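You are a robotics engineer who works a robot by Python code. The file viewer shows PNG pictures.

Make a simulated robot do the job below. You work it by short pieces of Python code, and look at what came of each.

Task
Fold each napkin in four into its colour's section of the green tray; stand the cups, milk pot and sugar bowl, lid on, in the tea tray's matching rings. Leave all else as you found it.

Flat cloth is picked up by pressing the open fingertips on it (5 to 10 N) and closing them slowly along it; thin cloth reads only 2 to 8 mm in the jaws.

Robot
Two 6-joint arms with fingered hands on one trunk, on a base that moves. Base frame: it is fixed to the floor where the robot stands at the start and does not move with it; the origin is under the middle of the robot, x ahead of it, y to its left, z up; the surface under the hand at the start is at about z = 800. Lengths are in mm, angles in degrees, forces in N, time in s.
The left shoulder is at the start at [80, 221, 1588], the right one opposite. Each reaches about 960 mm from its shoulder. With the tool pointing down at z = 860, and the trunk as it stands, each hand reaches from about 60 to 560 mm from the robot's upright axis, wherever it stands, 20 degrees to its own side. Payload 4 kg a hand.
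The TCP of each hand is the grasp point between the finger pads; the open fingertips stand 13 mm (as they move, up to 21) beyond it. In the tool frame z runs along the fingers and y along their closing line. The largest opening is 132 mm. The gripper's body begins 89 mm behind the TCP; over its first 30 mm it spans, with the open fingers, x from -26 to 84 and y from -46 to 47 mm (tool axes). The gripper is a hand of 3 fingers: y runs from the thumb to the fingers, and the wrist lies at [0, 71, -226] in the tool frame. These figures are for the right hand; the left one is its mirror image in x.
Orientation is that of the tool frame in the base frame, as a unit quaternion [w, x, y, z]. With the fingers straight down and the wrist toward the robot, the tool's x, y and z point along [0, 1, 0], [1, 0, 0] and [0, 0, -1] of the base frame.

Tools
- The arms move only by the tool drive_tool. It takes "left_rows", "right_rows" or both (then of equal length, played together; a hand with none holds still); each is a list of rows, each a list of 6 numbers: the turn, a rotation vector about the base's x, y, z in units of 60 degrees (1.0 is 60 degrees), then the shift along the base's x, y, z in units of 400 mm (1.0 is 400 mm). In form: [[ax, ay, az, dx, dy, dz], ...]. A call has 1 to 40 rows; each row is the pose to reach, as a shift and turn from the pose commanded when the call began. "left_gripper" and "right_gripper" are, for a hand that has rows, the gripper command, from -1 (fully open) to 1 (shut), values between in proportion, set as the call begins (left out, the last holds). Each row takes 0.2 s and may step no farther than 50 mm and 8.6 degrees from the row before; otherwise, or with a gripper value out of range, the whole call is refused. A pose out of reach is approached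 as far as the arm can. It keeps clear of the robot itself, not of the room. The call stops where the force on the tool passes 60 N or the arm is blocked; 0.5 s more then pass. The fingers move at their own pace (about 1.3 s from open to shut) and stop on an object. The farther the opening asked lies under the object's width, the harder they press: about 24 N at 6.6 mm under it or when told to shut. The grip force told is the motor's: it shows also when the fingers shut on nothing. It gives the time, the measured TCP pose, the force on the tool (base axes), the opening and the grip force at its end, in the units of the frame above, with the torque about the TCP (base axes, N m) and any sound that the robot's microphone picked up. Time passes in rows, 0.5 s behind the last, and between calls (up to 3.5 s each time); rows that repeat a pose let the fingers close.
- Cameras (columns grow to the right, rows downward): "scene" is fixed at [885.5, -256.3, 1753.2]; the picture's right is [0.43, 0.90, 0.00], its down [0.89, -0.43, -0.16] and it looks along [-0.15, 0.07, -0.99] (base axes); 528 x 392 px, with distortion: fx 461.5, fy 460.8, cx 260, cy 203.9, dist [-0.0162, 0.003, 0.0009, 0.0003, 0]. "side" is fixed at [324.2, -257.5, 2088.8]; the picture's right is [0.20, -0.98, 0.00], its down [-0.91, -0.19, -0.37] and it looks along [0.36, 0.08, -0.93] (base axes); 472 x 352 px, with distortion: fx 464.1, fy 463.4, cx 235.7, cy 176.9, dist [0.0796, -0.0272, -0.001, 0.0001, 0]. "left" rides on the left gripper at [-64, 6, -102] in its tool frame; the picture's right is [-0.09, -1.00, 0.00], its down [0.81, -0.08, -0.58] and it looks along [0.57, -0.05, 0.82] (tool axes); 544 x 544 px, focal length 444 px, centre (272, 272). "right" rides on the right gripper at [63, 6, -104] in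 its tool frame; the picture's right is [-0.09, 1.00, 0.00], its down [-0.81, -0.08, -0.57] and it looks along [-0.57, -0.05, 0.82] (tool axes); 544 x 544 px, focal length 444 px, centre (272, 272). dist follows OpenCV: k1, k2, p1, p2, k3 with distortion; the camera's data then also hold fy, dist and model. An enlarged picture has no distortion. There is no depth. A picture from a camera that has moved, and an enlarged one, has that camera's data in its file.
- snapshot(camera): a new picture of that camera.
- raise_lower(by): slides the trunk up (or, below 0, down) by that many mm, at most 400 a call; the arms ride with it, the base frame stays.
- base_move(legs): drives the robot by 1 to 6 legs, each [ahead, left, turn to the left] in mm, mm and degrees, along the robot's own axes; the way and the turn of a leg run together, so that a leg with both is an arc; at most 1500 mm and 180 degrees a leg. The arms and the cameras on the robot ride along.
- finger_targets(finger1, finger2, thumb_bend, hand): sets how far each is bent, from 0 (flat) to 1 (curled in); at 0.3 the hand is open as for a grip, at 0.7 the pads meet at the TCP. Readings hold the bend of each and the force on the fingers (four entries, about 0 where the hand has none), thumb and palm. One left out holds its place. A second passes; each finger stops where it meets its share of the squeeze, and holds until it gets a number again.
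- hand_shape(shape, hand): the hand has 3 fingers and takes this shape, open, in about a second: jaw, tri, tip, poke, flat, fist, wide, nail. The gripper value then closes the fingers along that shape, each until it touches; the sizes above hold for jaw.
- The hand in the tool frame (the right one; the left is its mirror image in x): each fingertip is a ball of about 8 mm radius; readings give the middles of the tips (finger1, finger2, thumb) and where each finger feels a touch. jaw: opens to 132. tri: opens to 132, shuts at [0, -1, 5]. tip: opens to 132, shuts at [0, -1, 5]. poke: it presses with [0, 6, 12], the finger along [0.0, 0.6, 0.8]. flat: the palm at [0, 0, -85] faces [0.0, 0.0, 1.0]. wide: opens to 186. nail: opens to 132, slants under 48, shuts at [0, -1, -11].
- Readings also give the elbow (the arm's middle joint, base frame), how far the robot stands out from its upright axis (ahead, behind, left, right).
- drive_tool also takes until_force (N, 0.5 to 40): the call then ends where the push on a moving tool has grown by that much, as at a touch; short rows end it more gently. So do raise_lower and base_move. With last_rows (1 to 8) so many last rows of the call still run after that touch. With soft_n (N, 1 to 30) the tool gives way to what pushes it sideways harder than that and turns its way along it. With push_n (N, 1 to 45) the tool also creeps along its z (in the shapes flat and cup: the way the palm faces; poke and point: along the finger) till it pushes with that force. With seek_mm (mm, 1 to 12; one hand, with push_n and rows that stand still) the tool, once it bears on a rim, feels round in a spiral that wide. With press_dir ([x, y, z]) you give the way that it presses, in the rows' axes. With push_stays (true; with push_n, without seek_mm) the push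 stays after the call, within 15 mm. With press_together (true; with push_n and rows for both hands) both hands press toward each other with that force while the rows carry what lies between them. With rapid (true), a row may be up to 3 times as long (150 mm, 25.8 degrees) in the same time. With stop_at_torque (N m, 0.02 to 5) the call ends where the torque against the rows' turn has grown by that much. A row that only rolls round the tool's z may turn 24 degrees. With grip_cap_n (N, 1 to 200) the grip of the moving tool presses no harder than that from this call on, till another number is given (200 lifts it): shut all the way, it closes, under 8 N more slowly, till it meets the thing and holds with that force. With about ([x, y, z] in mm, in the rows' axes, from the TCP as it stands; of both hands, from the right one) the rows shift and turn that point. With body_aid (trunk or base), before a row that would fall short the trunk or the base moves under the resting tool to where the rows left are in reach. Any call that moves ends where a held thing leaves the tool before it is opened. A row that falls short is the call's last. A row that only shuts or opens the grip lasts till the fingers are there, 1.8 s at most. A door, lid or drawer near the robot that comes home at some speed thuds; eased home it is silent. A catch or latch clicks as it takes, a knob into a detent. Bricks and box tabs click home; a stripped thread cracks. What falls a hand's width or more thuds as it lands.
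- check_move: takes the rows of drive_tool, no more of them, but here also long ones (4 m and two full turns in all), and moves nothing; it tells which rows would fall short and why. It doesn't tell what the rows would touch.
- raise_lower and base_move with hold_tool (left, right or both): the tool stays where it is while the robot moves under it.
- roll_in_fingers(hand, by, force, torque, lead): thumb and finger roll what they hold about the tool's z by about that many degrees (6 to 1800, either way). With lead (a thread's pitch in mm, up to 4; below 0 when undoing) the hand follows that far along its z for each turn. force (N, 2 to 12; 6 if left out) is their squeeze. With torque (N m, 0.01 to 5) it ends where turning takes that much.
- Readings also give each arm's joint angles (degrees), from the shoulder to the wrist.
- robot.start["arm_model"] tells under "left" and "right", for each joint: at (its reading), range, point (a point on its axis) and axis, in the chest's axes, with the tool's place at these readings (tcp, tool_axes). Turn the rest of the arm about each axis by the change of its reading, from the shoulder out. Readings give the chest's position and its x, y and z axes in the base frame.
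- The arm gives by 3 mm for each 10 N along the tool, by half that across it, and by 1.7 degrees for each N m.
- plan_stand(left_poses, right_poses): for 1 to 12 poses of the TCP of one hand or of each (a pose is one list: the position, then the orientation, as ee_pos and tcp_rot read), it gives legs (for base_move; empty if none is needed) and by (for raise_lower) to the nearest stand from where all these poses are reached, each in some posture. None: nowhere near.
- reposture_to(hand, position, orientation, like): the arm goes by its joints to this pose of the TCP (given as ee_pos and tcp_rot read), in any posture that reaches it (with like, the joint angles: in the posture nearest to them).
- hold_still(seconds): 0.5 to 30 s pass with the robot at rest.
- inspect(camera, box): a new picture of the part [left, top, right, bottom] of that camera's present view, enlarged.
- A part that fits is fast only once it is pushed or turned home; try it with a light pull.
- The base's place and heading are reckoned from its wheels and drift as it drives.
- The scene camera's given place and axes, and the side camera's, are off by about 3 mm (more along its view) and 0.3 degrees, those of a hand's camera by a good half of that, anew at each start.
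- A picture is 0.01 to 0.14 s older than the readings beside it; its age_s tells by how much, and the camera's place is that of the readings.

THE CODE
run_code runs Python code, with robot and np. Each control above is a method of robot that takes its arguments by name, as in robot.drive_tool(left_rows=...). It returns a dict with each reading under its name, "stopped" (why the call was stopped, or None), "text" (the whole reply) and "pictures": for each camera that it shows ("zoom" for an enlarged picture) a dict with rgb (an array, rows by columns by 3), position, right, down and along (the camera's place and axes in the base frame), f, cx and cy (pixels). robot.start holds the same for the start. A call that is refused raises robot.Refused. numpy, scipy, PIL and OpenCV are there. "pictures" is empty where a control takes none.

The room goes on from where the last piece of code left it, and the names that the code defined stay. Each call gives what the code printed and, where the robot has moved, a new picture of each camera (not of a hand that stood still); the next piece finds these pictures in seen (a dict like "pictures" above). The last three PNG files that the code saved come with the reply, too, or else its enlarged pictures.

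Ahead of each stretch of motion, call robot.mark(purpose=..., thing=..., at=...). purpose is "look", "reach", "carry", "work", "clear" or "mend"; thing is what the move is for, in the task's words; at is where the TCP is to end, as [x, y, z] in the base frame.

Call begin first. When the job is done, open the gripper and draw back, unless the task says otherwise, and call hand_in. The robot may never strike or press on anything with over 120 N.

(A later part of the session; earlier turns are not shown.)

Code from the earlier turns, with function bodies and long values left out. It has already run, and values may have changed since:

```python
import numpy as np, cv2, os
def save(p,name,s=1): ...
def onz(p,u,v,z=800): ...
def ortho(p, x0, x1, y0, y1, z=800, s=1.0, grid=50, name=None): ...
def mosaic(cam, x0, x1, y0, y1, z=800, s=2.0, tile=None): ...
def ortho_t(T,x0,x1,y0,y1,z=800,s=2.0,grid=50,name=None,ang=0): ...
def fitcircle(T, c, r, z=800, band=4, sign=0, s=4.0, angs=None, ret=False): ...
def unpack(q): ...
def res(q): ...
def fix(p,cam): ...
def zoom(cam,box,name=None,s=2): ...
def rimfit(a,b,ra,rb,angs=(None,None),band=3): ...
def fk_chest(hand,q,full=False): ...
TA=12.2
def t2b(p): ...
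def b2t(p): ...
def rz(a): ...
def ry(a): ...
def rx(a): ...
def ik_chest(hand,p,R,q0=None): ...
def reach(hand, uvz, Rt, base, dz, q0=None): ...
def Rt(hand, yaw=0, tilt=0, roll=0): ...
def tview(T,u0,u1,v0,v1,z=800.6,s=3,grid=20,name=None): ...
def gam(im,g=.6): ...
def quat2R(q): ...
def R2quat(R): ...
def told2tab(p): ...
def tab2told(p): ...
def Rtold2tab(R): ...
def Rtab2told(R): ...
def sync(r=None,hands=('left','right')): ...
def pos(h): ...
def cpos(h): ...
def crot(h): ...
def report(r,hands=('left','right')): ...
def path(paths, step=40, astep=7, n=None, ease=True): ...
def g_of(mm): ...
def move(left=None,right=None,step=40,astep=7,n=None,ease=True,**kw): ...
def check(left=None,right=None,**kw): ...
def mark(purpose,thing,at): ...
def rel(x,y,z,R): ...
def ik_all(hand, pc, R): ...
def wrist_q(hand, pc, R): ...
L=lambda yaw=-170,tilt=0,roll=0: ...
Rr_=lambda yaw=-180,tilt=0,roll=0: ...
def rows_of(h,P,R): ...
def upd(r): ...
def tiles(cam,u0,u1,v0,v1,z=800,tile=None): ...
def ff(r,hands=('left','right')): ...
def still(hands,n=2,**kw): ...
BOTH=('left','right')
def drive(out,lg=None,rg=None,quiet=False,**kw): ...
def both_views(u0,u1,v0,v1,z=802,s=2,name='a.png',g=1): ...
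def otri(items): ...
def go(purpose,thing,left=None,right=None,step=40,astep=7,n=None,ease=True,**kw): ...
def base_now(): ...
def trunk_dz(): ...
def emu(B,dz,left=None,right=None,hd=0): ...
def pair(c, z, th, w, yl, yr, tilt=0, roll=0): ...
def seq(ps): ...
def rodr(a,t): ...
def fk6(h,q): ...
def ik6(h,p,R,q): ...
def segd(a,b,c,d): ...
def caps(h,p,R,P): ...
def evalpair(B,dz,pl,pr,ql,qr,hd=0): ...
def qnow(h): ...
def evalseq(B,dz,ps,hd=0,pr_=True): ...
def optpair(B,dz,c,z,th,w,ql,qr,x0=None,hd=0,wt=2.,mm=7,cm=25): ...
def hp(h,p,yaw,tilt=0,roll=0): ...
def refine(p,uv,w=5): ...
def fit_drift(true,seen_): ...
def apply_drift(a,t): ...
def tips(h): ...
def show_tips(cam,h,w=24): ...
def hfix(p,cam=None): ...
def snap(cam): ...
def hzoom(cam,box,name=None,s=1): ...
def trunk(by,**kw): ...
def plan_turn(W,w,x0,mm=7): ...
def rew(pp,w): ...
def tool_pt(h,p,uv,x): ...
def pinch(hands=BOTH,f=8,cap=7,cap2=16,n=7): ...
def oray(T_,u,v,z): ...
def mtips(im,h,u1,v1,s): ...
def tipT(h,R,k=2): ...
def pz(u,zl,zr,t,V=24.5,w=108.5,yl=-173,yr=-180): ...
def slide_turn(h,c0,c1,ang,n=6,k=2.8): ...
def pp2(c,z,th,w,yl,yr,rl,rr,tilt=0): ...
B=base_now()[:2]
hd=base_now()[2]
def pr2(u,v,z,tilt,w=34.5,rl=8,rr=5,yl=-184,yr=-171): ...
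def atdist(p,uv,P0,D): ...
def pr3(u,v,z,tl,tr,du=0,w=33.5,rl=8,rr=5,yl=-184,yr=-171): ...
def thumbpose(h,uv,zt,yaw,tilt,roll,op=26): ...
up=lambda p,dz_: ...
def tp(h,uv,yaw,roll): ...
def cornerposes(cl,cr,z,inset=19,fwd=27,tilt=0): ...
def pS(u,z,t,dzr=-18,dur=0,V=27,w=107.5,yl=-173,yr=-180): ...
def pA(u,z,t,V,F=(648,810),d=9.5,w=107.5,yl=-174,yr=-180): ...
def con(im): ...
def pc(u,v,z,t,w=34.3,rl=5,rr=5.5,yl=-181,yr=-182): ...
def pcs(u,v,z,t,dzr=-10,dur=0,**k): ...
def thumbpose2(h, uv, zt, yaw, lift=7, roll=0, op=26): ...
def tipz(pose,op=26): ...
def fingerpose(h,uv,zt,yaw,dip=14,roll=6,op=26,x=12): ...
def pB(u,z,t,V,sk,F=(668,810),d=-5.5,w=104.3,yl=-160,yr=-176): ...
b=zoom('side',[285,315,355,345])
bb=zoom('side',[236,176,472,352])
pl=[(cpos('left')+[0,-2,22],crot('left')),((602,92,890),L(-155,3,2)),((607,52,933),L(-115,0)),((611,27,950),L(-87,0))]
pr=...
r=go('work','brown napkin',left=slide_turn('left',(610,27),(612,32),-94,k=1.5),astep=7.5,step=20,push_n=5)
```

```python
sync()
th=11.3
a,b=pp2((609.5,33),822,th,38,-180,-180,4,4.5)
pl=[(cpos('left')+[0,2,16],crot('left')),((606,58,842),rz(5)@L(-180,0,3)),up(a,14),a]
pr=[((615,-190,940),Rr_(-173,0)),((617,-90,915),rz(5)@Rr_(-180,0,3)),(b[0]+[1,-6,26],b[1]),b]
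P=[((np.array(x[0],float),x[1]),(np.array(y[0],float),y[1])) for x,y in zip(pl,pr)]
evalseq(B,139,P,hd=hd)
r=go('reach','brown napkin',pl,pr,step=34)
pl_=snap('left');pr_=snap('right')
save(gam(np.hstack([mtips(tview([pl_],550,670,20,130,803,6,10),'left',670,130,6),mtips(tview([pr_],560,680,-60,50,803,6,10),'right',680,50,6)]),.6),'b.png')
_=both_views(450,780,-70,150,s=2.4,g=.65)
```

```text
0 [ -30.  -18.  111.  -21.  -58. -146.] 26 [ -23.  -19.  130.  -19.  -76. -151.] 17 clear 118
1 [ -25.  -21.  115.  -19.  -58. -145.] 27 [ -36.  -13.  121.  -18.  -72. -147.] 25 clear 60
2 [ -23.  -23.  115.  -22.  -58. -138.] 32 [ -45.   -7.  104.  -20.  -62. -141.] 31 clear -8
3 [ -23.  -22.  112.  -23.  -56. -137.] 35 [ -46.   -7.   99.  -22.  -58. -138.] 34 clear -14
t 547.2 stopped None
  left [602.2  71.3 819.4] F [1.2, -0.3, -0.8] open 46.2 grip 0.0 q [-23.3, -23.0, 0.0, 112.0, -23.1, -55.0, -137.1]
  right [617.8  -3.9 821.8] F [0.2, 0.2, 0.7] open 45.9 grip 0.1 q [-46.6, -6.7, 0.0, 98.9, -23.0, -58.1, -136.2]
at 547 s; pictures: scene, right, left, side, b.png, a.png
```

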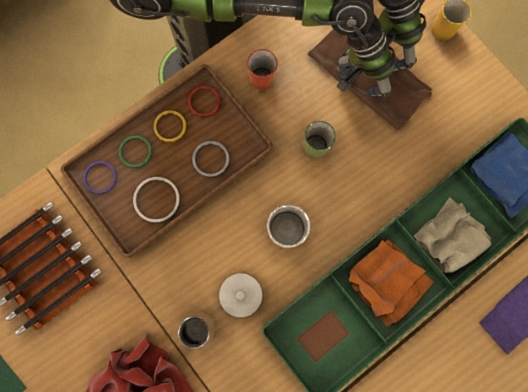

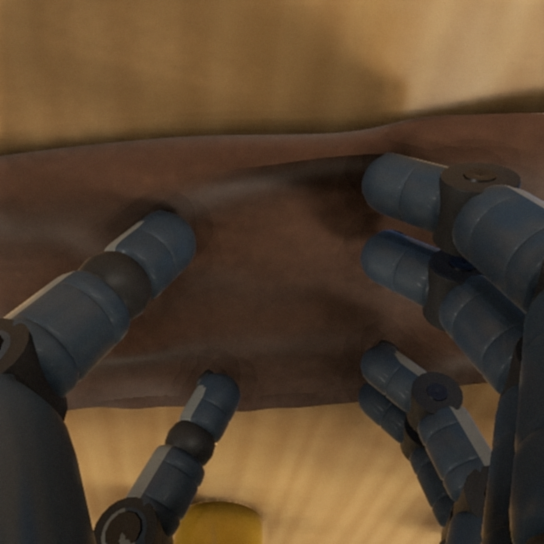

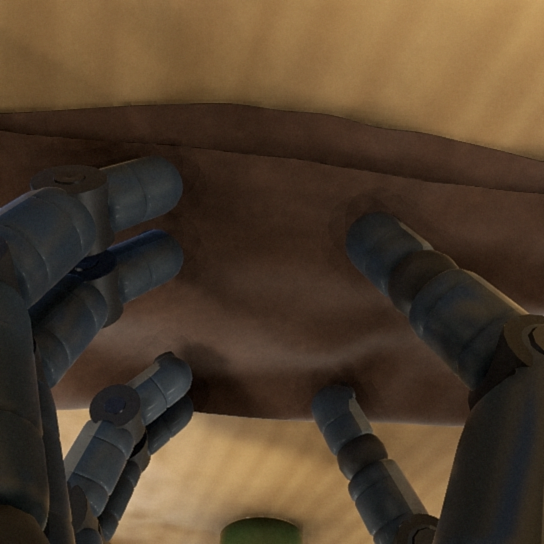

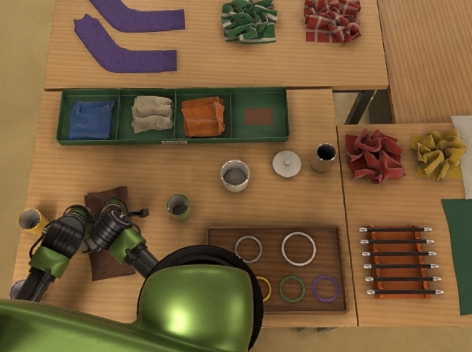

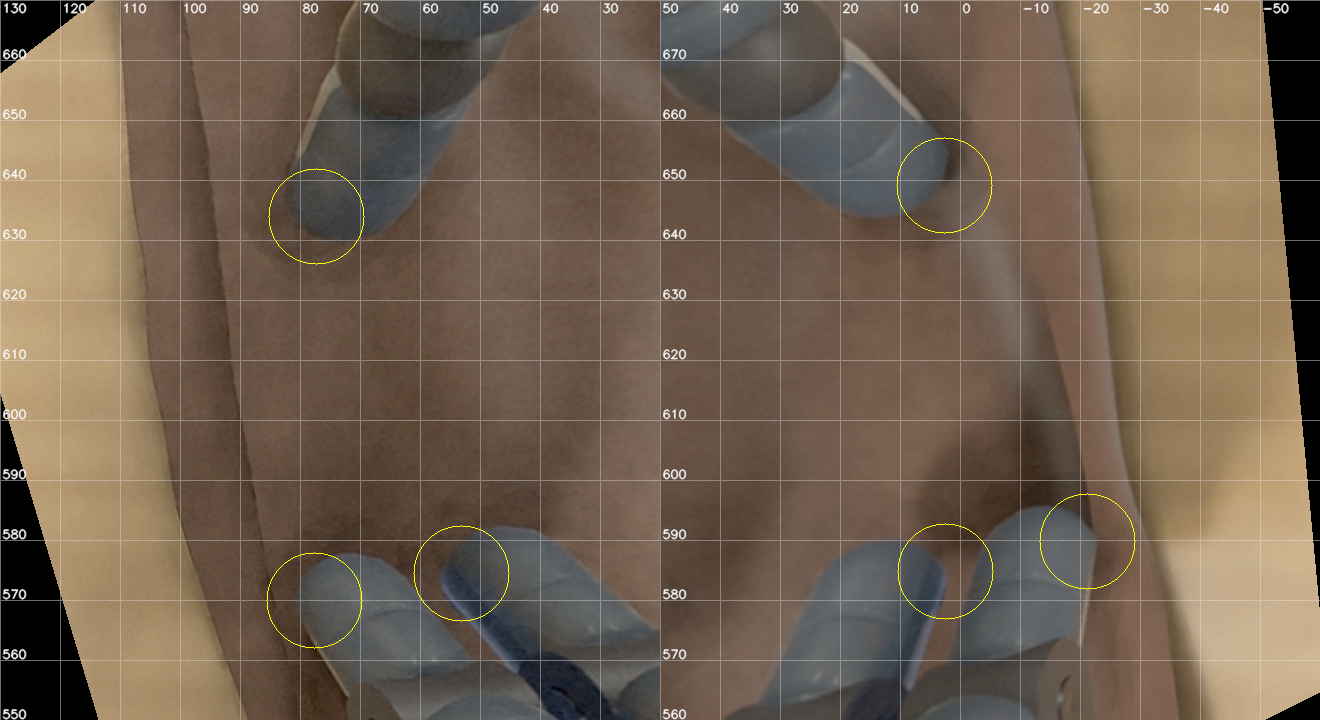

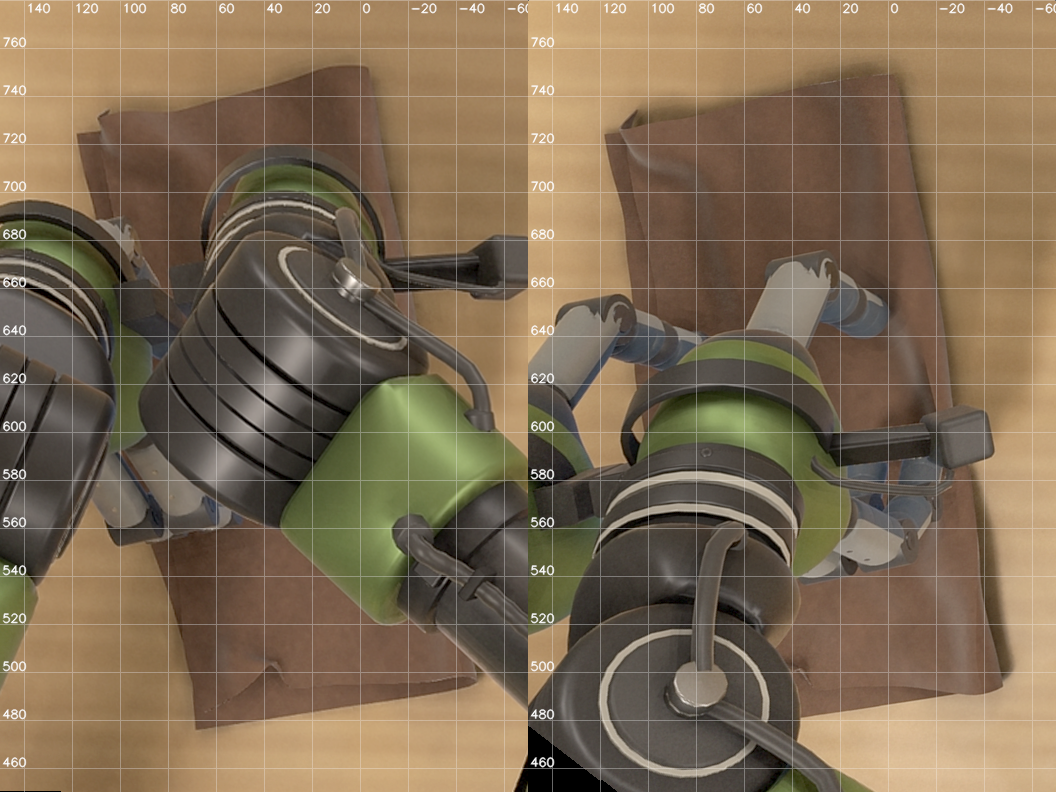

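```python
sync()
mark('work','brown napkin',(602,71,815))
r=move(left=[cpos('left')+[0,-1,-0.5]],right=[cpos('right')+[0,0.5,-2.5]],n=1,ease=False,quiet=True)
r=pinch()
x=snap('left');y=snap('right');save(gam(np.hstack([x['rgb'],y['rgb']]),.6),'b.png',1.2)
_=both_views(450,780,-70,150,s=2.4,g=.65)
```

```text
pressed [(array([601.9,  69.6, 815.4]), [-1.1, 1.2, 11.1], [0.03, 0.5, -0.05]), (array([617.7,  -2.7, 815.7]), [-0.5, -0.5, 10.0], [-0.25, 0.21, -0.01])]
t 551.6 stopped None
  left [602.8  69.3 815.9] F [0.4, -0.5, 7.7] open 6.5 grip 0.1 q [-23.3, -22.7, 0.0, 111.1, -23.1, -54.3, -136.8]
  right [617.6  -2.8 815.9] F [-1.7, 0.2, 7.7] open 0.0 grip 0.0 q [-46.6, -6.4, 0.0, 97.5, -23.3, -57.2, -135.7]
   left fingers [0.0, 0.1, 0.0, 0.1, 1.6, 0.1] tips [[-11.5, 27.9, 5.9], [11.9, 8.9, 7.4], [0.1, -7.2, 4.9]] tq [-0.02, 0.11, -0.02]
   right fingers [0.0, 0.0, 0.1, 0.1, 0.0, 0.0] tips [[12.1, 15.9, 4.3], [-11.9, 7.0, 6.7], [-0.3, -7.9, 4.7]] tq [-0.08, -0.03, -0.04]
t 552.8 stopped None
  left [602.8  68.6 815.4] F [0.3, -1.6, 3.7] open 2.8 grip 15.9 q [-23.3, -22.7, 0.0, 111.1, -23.0, -54.2, -136.7]
  right [618.   -2.8 815.9] F [-1.6, 1.9, 2.6] open 0.0 grip 15.9 q [-46.6, -6.5, 0.0, 97.6, -23.2, -57.1, -135.7]
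   left fingers [0.0, 0.0, 0.0, 0.0, 0.0, 0.1] tips [[-12.1, 14.6, 2.2], [12.1, 9.0, 5.7], [0.6, -3.6, 3.1]] tq [-0.04, 0.06, -0.01]
   right fingers [0.1, 0.0, 0.0, 0.1, 0.0, 0.0] tips [[11.8, 10.5, 3.6], [-11.8, 6.4, 6.2], [0.5, -6.6, 3.8]] tq [-0.03, -0.03, -0.03]
at 553 s; pictures: scene, right, left, side, b.png, a.png
```

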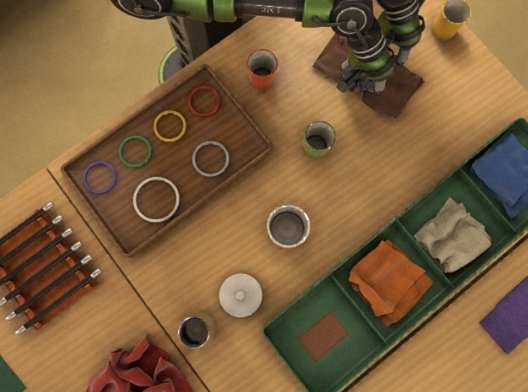

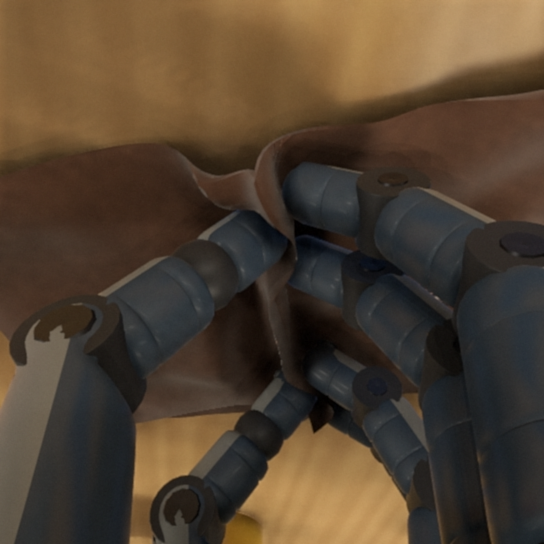

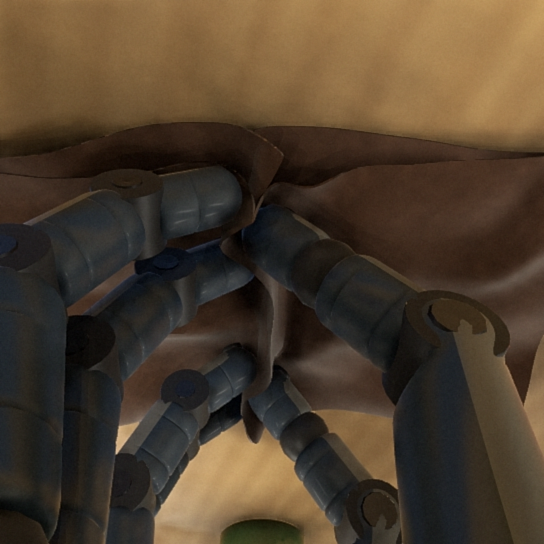

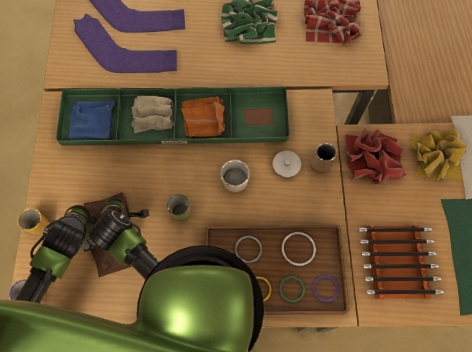

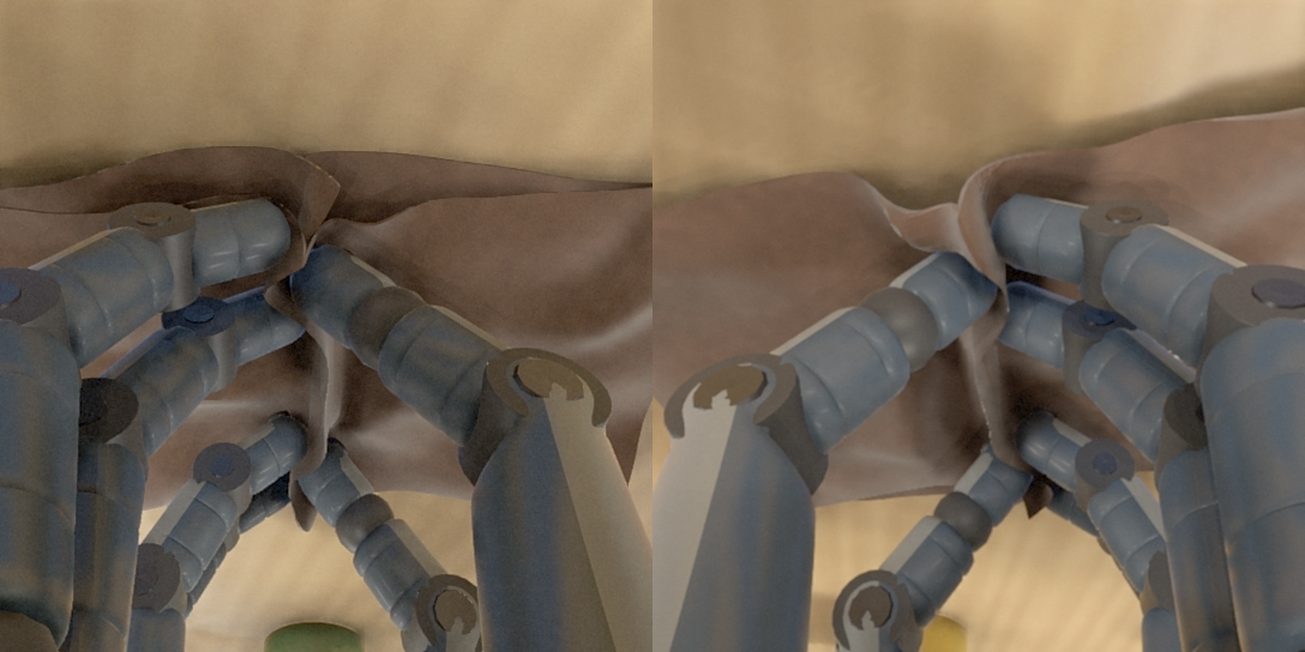

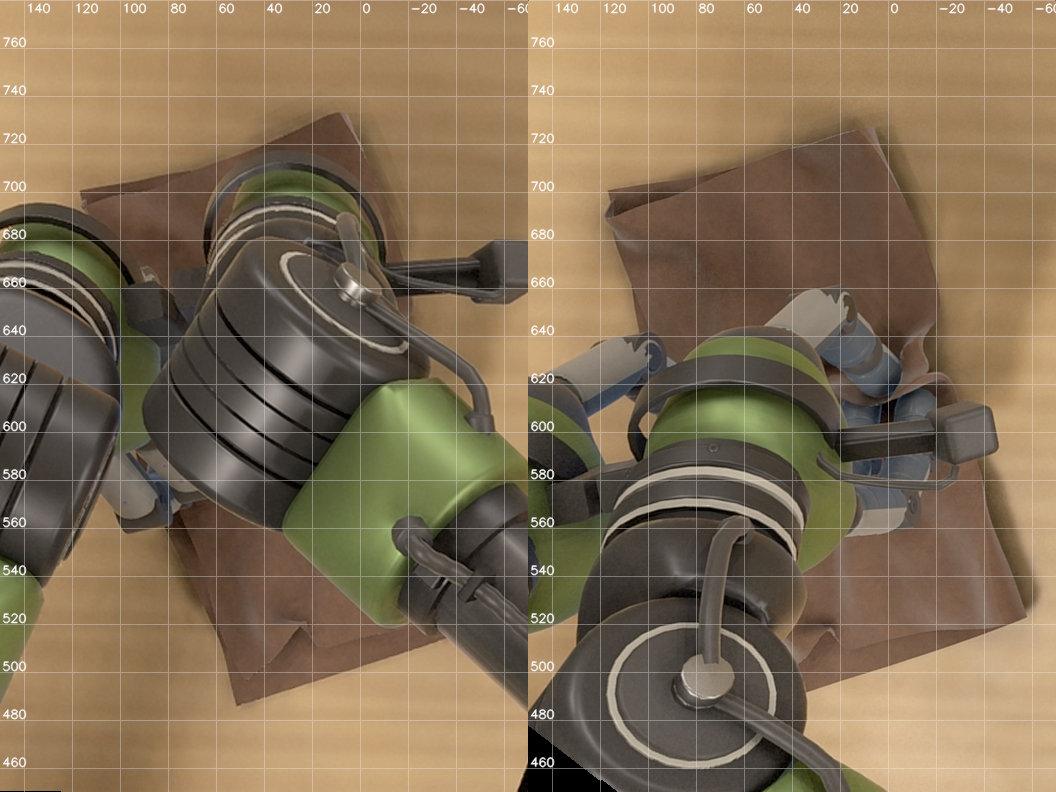

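```python
w=np.linalg.norm(pos('left')-pos('right'))/2;print(w)
def pm(u,v,z,t,th=0,w=36.3,rl=4,rr=4.5,yl=-180,yr=-180): return pp2((u,v),z,th,w,yl,yr,rl,rr,t)
ps=[pm(610.4,33,828,0,11.5),pm(612,33,870,0,11)]
r=go('work','brown napkin',*seq(ps),step=13);ff(r)
x=snap('left');y=snap('right');save(gam(np.hstack([x['rgb'],y['rgb']]),.6),'b.png',1.2)
ps=[pm(635,28,950,2,8),pm(710,-20,1003,10,3),pm(800,-95,1010,20,0)]
evalseq(B,139,ps,hd=hd)
B2=(238,-275)
ps2=[pm(800,-311,1010,20),pm(940,-385,1000,33),pm(1080,-399,968,45),pm(1050,-399,940,44),pm(1020,-399,915,40),pm(985,-399,888,35),pm(958,-399,865,29),pm(945,-399,846,24)]
for dz in (139,200):
    print(dz);evalseq(B2,dz,ps2,hd=hd)
```

```text
36.49832187923168
t 554.5 stopped None
  left [605.1  69.4 869.4] F [1.4, -1.9, -1.8] open 0.0 grip 16.1 q [-23.0, -22.8, 0.0, 120.3, -20.6, -63.0, -141.1]
  right [618.8  -3.  870. ] F [-1.3, 2.4, -0.9] open 0.0 grip 15.6 q [-46.5, -6.6, 0.0, 106.8, -21.2, -65.4, -139.7]
   left fingers [0.1, 0.0, 0.0, 0.0, 0.0, 0.0] tips [[-11.8, 13.9, 2.3], [11.3, 9.5, 7.0], [0.6, 0.5, 3.6]] tq [-0.01, -0.01, -0.01]
   right fingers [0.0, 0.0, 0.1, 0.0, 0.0, 0.0] tips [[12.4, 9.1, 4.0], [-11.8, 6.4, 6.2], [0.5, -6.6, 3.8]] tq [0.0, -0.04, -0.04]
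0 [ -22.  -17.  130.  -17.  -74. -150.] 17 [ -44.   -3.  117.  -21.  -77. -144.] 28 clear -18
1 [ -26.   -5.  126.  -19.  -75. -153.] 19 [ -34.   -0.  121.  -21.  -75. -150.] 22 clear -18
2 [ -31.    6.  110.  -27.  -63. -148.] 24 [ -20.    1.  117.  -17.  -60. -158.] 14 clear -18
139
0 [ -31.    6.  111.  -27.  -63. -148.] 24 [ -20.    1.  117.  -17.  -60. -158.] 14 clear -18
1 [ -33.   23.   79.  -45.  -41. -130.] 42 [  -7.   11.   96.   -6.  -34. -170.] 2 clear -18
2 [ -28.   64.   -3. -143.  -36.  -25.] -15 [  -4.   29.   56.  -39.   -1. -138.] 34 clear -14
3 [ -29.   54.    6. -130.  -34.  -39.] -2 [  -4.   25.   60.  -53.   -1. -124.] 48 clear -17
4 [-30. 330.  -3.  -0.  46. 192.] -1444 [  -4.   21.   64.  -13.   -5. -163.] 9 clear -13
5 [-30. 558.  -3.  11.   4. 541.] -1780 [  -4.   17.   68.   -7.  -10. -169.] 3 clear -13
6 [-31. 774.  62. 167. 104. 730.] -520 [  -5.   15.   70.   -4.  -16. -171.] 1 clear -13
7 [-32. 754.  39. 114.  28. 801.] -630 [  -5.   16.   68.   -3.  -20. -172.] 0 clear -18
200
0 [ -31.   10.  116.  -25.  -72. -153.] 19 [ -20.    5.  123.  -15.  -70. -161.] 11 clear -18
1 [ -33.   25.   86.  -39.  -48. -139.] 33 [  -7.   13.  104.   -5.  -44. -172.] 0 clear -18
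2 [-28.  46.  38. -91. -25. -84.] 36 [  -4.   28.   68.   -4.  -12. -173.] -1 clear -18
3 [-29.  40.  45. -87. -26. -88.] 43 [  -4.   23.   72.   -5.  -12. -172.] 0 clear -18
4 [-31.  35.  51. -75. -28. -98.] 49 [  -4.   20.   76.   -4.  -16. -172.] 0 clear -18
5 [ -32.   31.   56.  -64.  -30. -108.] 54 [  -4.   16.   80.   -3.  -21. -173.] -1 clear -18
6 [ -32.   29.   59.  -54.  -34. -117.] 55 [  -5.   14.   81.   -3.  -27. -173.] -1 clear -18
7 [ -32.   30.   57.  -47.  -36. -121.] 51 [  -5.   14.   80.   -2.  -31. -173.] -1 clear -18
at 555 s; pictures: scene, right, left, side, b.png
```

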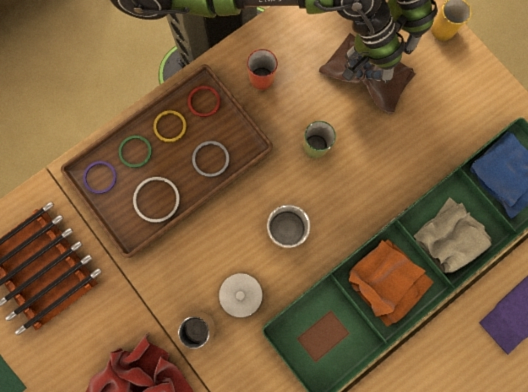

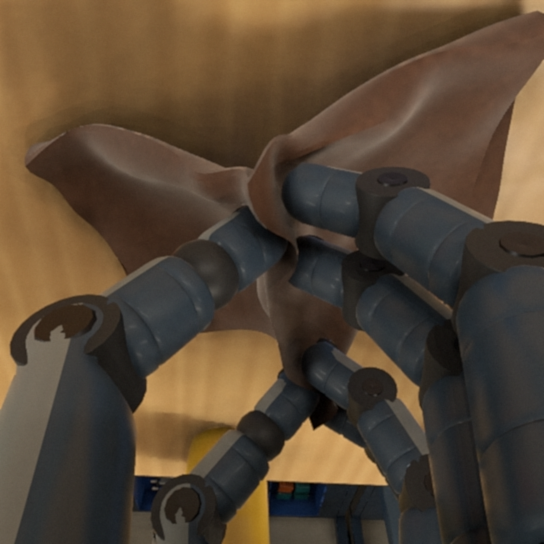

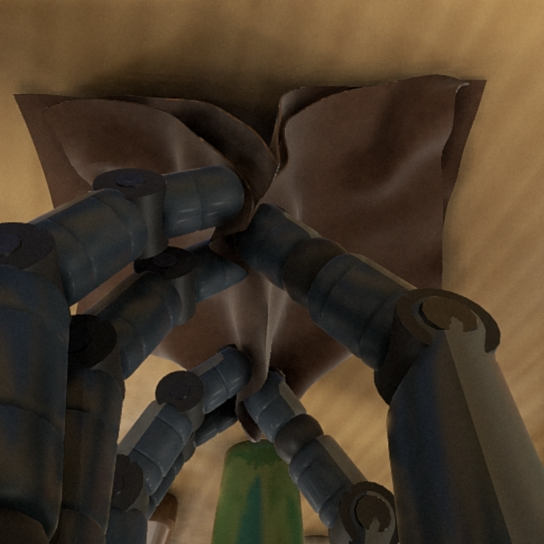

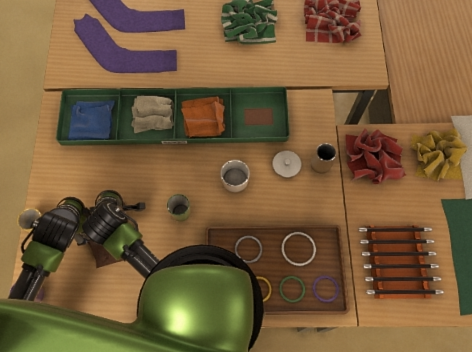

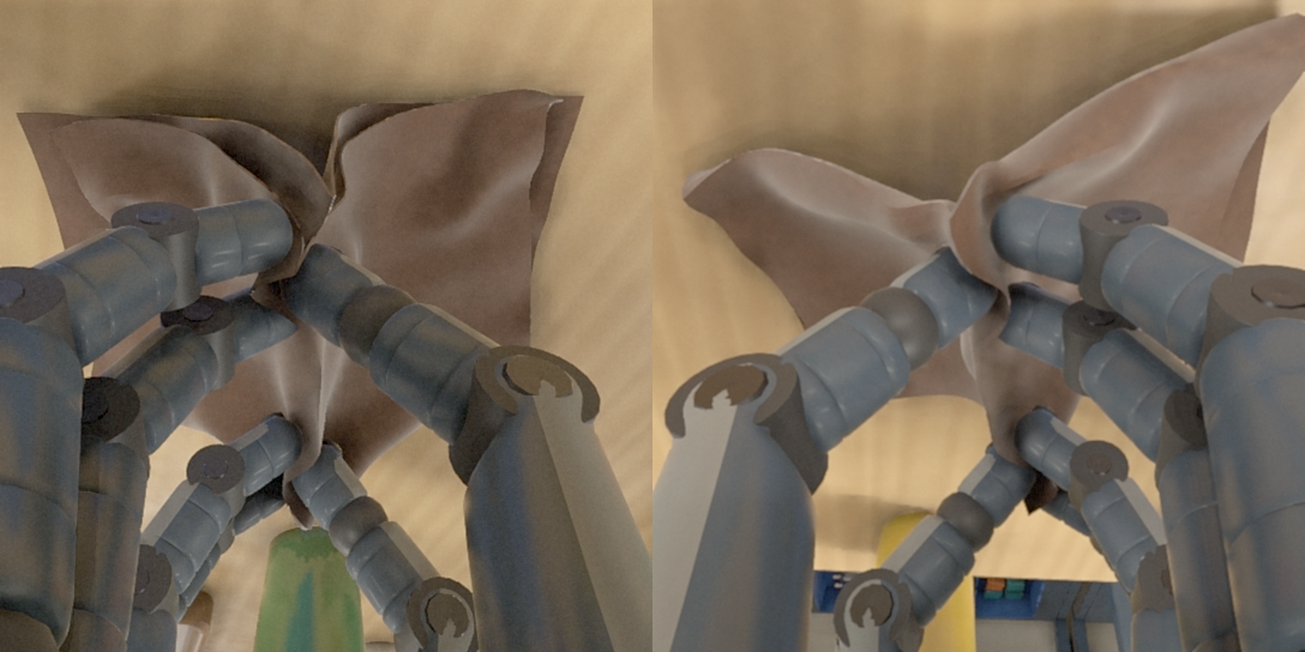

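```python
ps=[pm(635,28,950,2,8),pm(710,-15,1025,10,3,yr=-179),pm(810,-75,1058,20,0,yr=-178)]
evalseq(B,139,ps,hd=hd)
r=go('carry','brown napkin',*seq(ps),step=32);ff(r)
pre=dict(left=snap('left'),right=snap('right'))
save(gam(np.hstack([pre['left']['rgb'],pre['right']['rgb']]),.6),'b.png',1.2)
ps_=zoom('scene',[300,90,460,210]);save(gam(ps_['rgb'],.6),'a.png',2)
print(base_now())
```

```text
0 [ -22.  -17.  130.  -17.  -74. -150.] 17 [ -44.   -3.  117.  -21.  -77. -144.] 28 clear -18
1 [ -25.   -4.  129.  -19.  -78. -155.] 17 [ -35.    2.  123.  -22.  -79. -150.] 22 clear -19
2 [ -28.    9.  116.  -23.  -69. -154.] 18 [ -23.    7.  119.  -19.  -68. -156.] 16 clear -20
t 557.7 stopped None
  left [ 810.   -38.8 1058. ] F [1.0, -2.9, -0.7] open 0.0 grip 16.3 q [-28.2, 8.2, 0.0, 116.6, -22.6, -68.9, -154.3]
  right [ 810.3 -112.5 1058.2] F [-2.2, 4.0, -0.8] open 0.0 grip 16.4 q [-23.7, 5.8, 0.0, 119.5, -20.1, -68.1, -155.5]
   left fingers [0.0, 0.0, 0.1, 0.0, 0.0, 0.1] tips [[-11.8, 13.9, 2.3], [11.3, 9.5, 7.0], [0.6, 0.5, 3.6]] tq [0.06, -0.05, 0.02]
   right fingers [0.1, 0.1, 0.1, 0.0, 0.0, 0.0] tips [[12.4, 9.1, 4.0], [-11.8, 6.4, 6.2], [0.0, -5.4, 3.7]] tq [-0.14, -0.22, -0.12]
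(np.float64(237.8213704195093), np.float64(-59.009712566014265), np.float64(0.37161512883754))
at 558 s; pictures: scene, right, left, side, b.png, a.png
```

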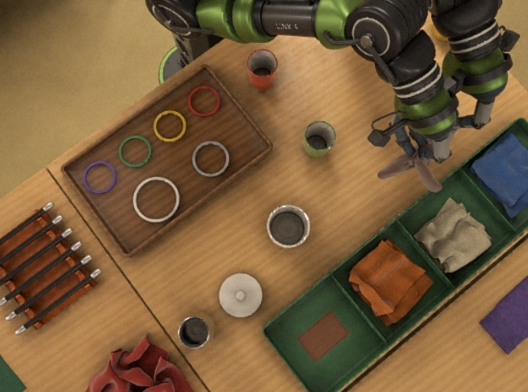

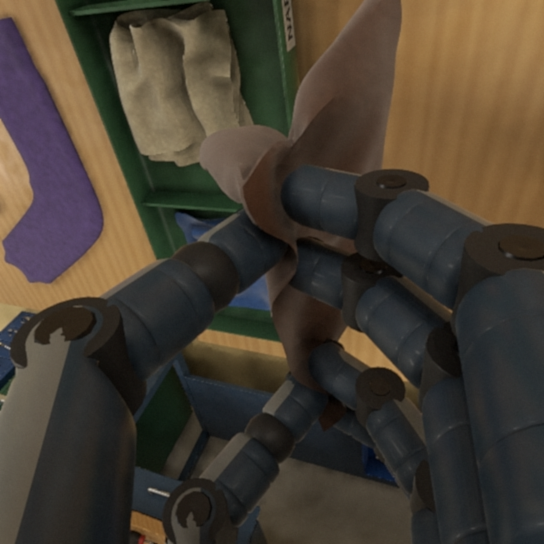

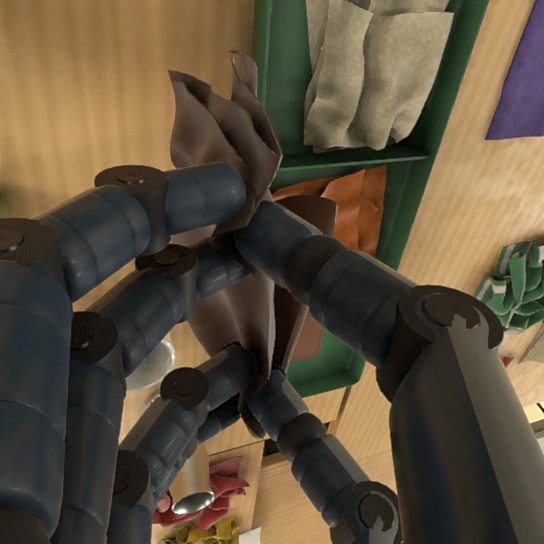

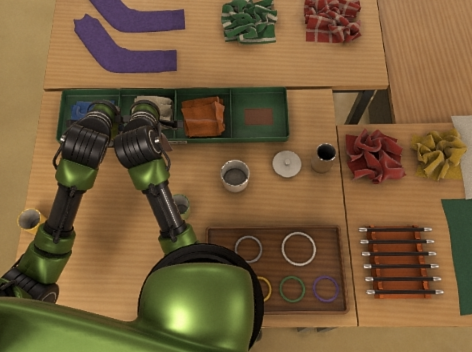

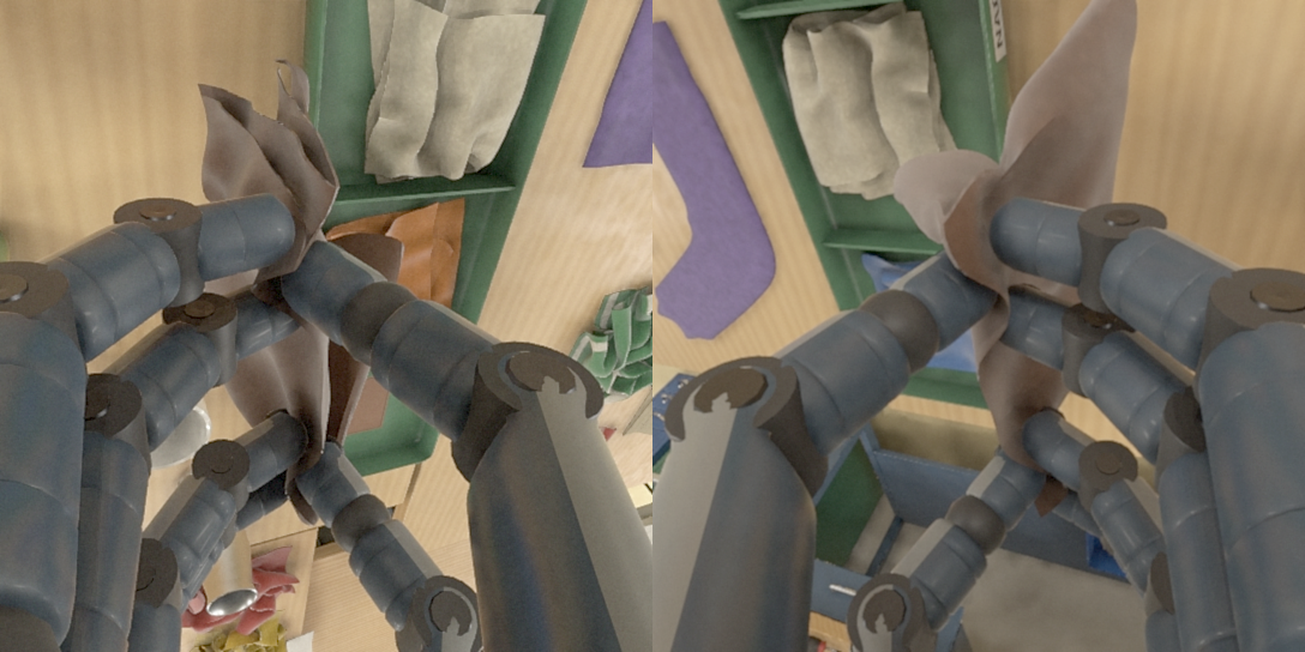

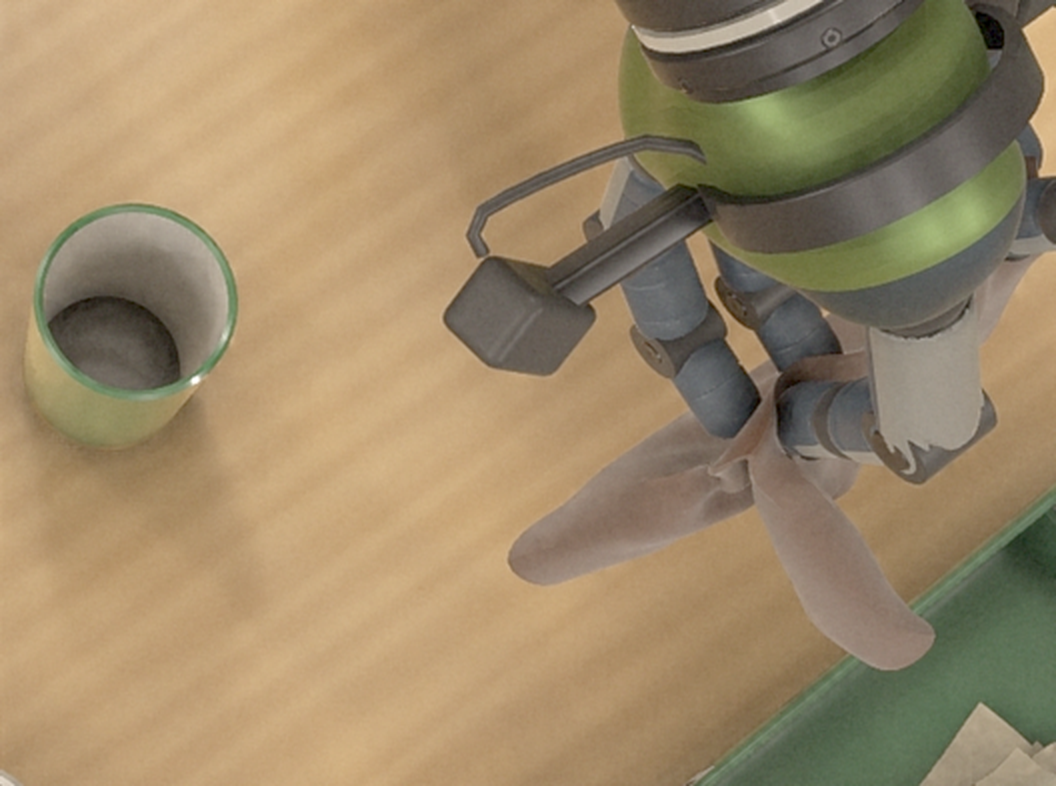

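```python
mark('carry','brown napkin',pos('left')+[0,-226,-61])
r=robot.base_move(legs=[[-1.5,-226,0]]);upd(r);sync();report(r);print(r['text'][:200]);print(base_now())
r=trunk(-61)
B=base_now()[:2];hd=base_now()[2]
pl_=snap('left');pr_=snap('right')
save(gam(np.hstack([pl_['rgb'],pr_['rgb']]),.6),'b.png',1.2)
ims=[]
for c in('scene','side'):
    row=[]
    for h in BOTH:
        row.append(show_tips(c,h))
    ims.append(np.hstack(row))
save(np.vstack(ims),'a.png')
```

```text
t 560.8 stopped None
  left [ 810.8 -271.7 1057.3] F [2.2, -2.7, -0.6] open 0.0 grip 16.0 q [-28.2, 8.1, 0.0, 116.6, -22.7, -68.7, -154.2]
  right [ 810.6 -345.1 1057.7] F [-1.0, 3.6, -0.9] open 0.0 grip 15.9 q [-23.8, 5.7, 0.0, 119.5, -20.3, -68.0, -155.3]
time_s: 560.8
left_ee_pos: [851.4, -92.8, 1057.3]
left_tcp_rot: [-0.112, 0.763, -0.622, 0.134]
left_ft_force: [2.2, -2.7, -0.6]
left_ft_torque: [0.07, 0.13, 0.02]
left_opening: 0.0
left_grip_force: 16
(np.float64(243.0490447555401), np.float64(-294.5576512558623), np.float64(0.07161512883754106))
t 562.1 stopped None
  left [ 811.  -272.7  996.8] F [1.8, -2.1, -0.2] open 0.0 grip 15.9 q [-28.3, 8.2, 0.0, 116.6, -22.7, -68.8, -154.2]
  right [ 810.6 -345.7  997.1] F [-1.4, 2.6, -0.9] open 0.0 grip 16.3 q [-23.8, 5.7, 0.0, 119.6, -20.3, -68.1, -155.4]
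dz 200.20000000000005
at 562 s; pictures: scene, right, left, side, b.png, a.png
```

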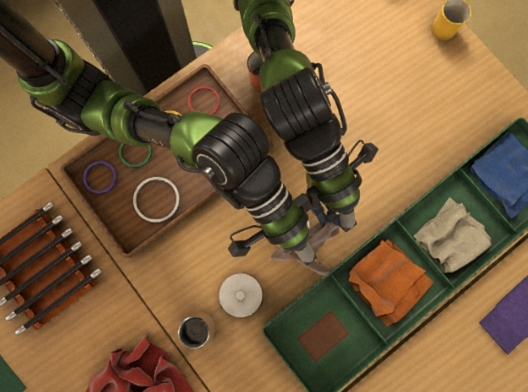

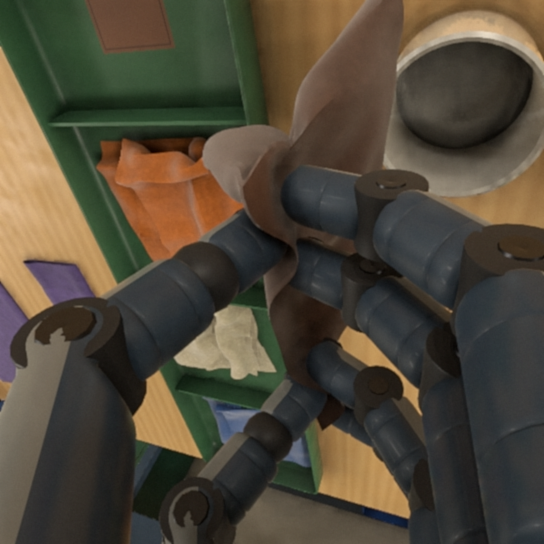

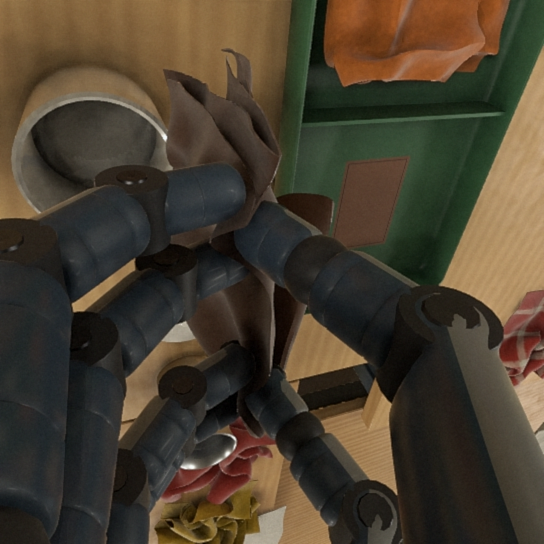

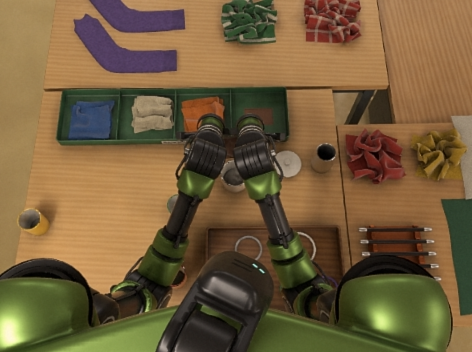

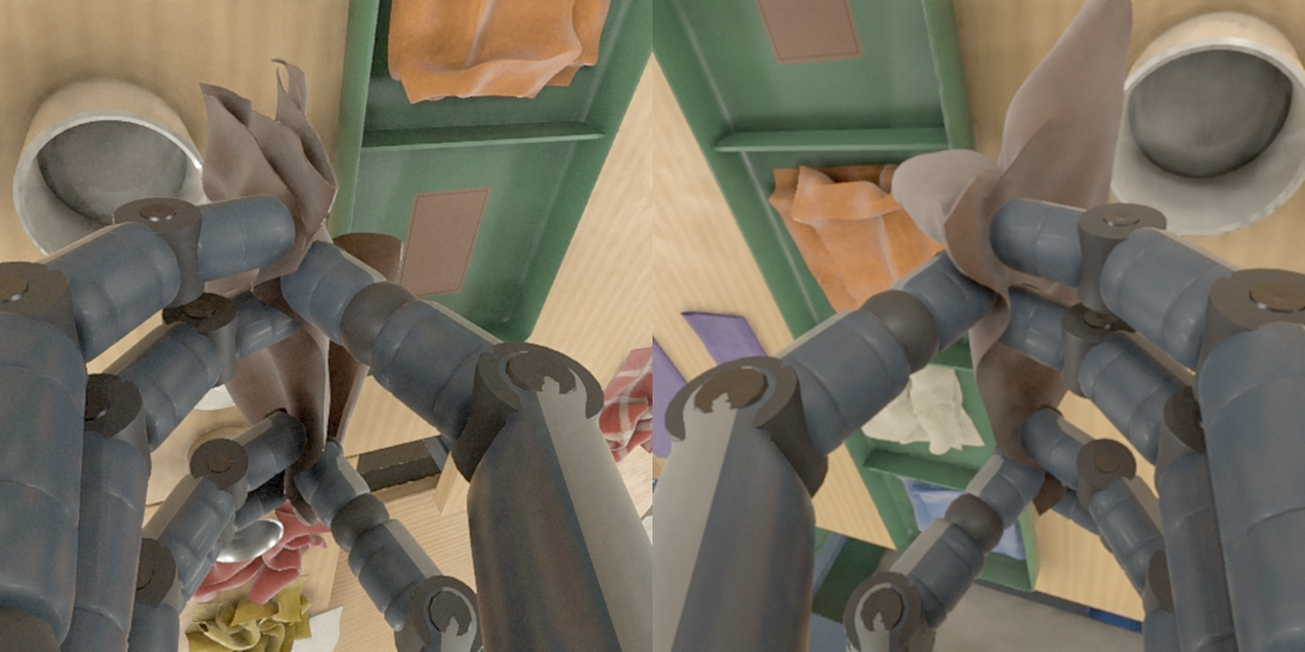

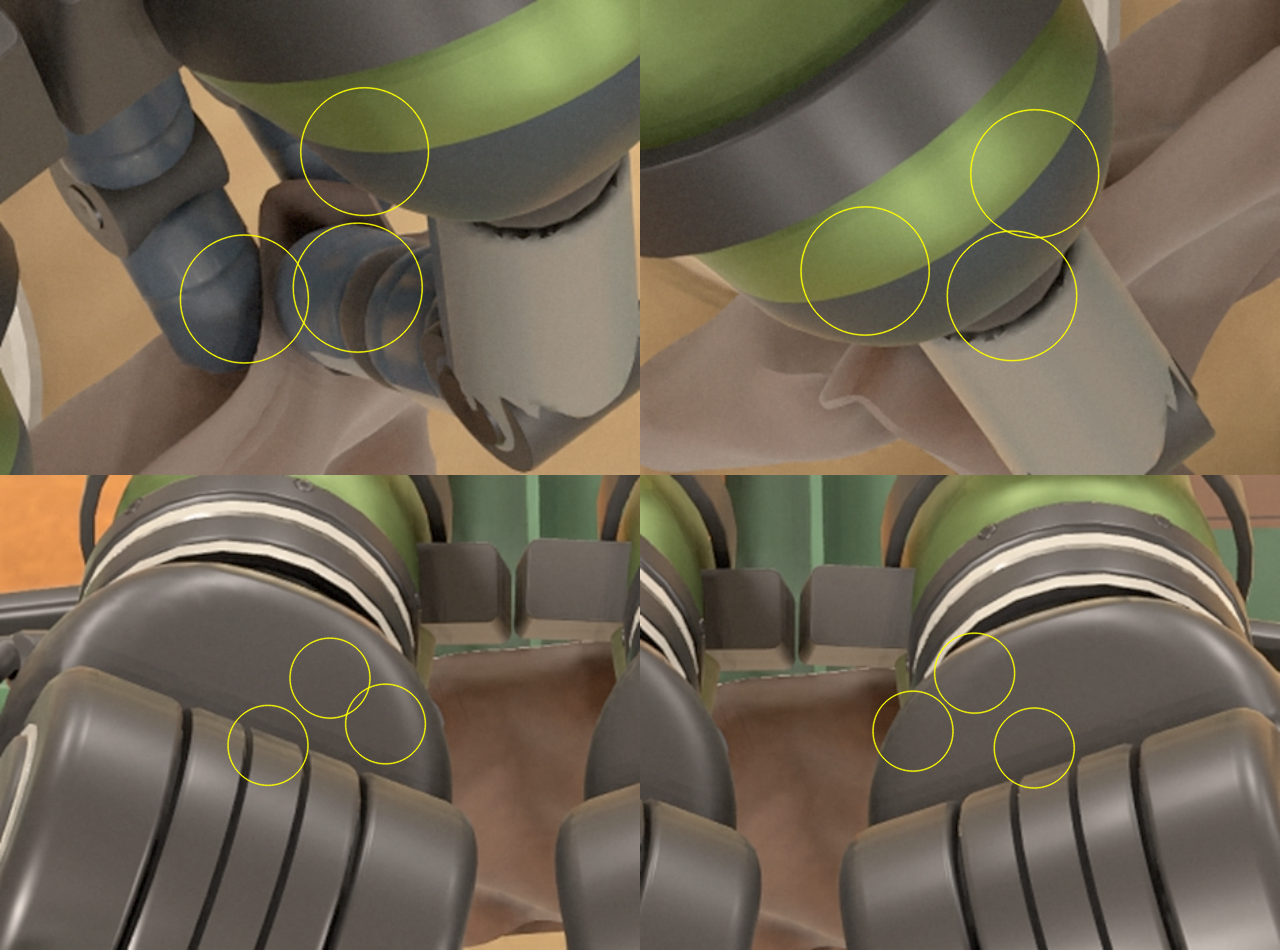

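```python
Ts=tiles('scene',880,1080,-500,-290,tile=60)
save(gam(np.hstack([tview(t,880,1080,-500,-290,806.5,2.5,10) for t in (Ts,[pl_],[pr_])]),.6),'a.png')
def corners_t(T,guess,z,s=6,w=8):
    out=[]
    for (u,v) in guess:
        im=ortho_t(T,u-15,u+15,v-15,v+15,z,s,None,None,ang=TA) if False else tview(T,u-15,u+15,v-15,v+15,z,s,1000)
        out.append(im)
    return out
```

```text
at 562 s; pictures: a.png
```

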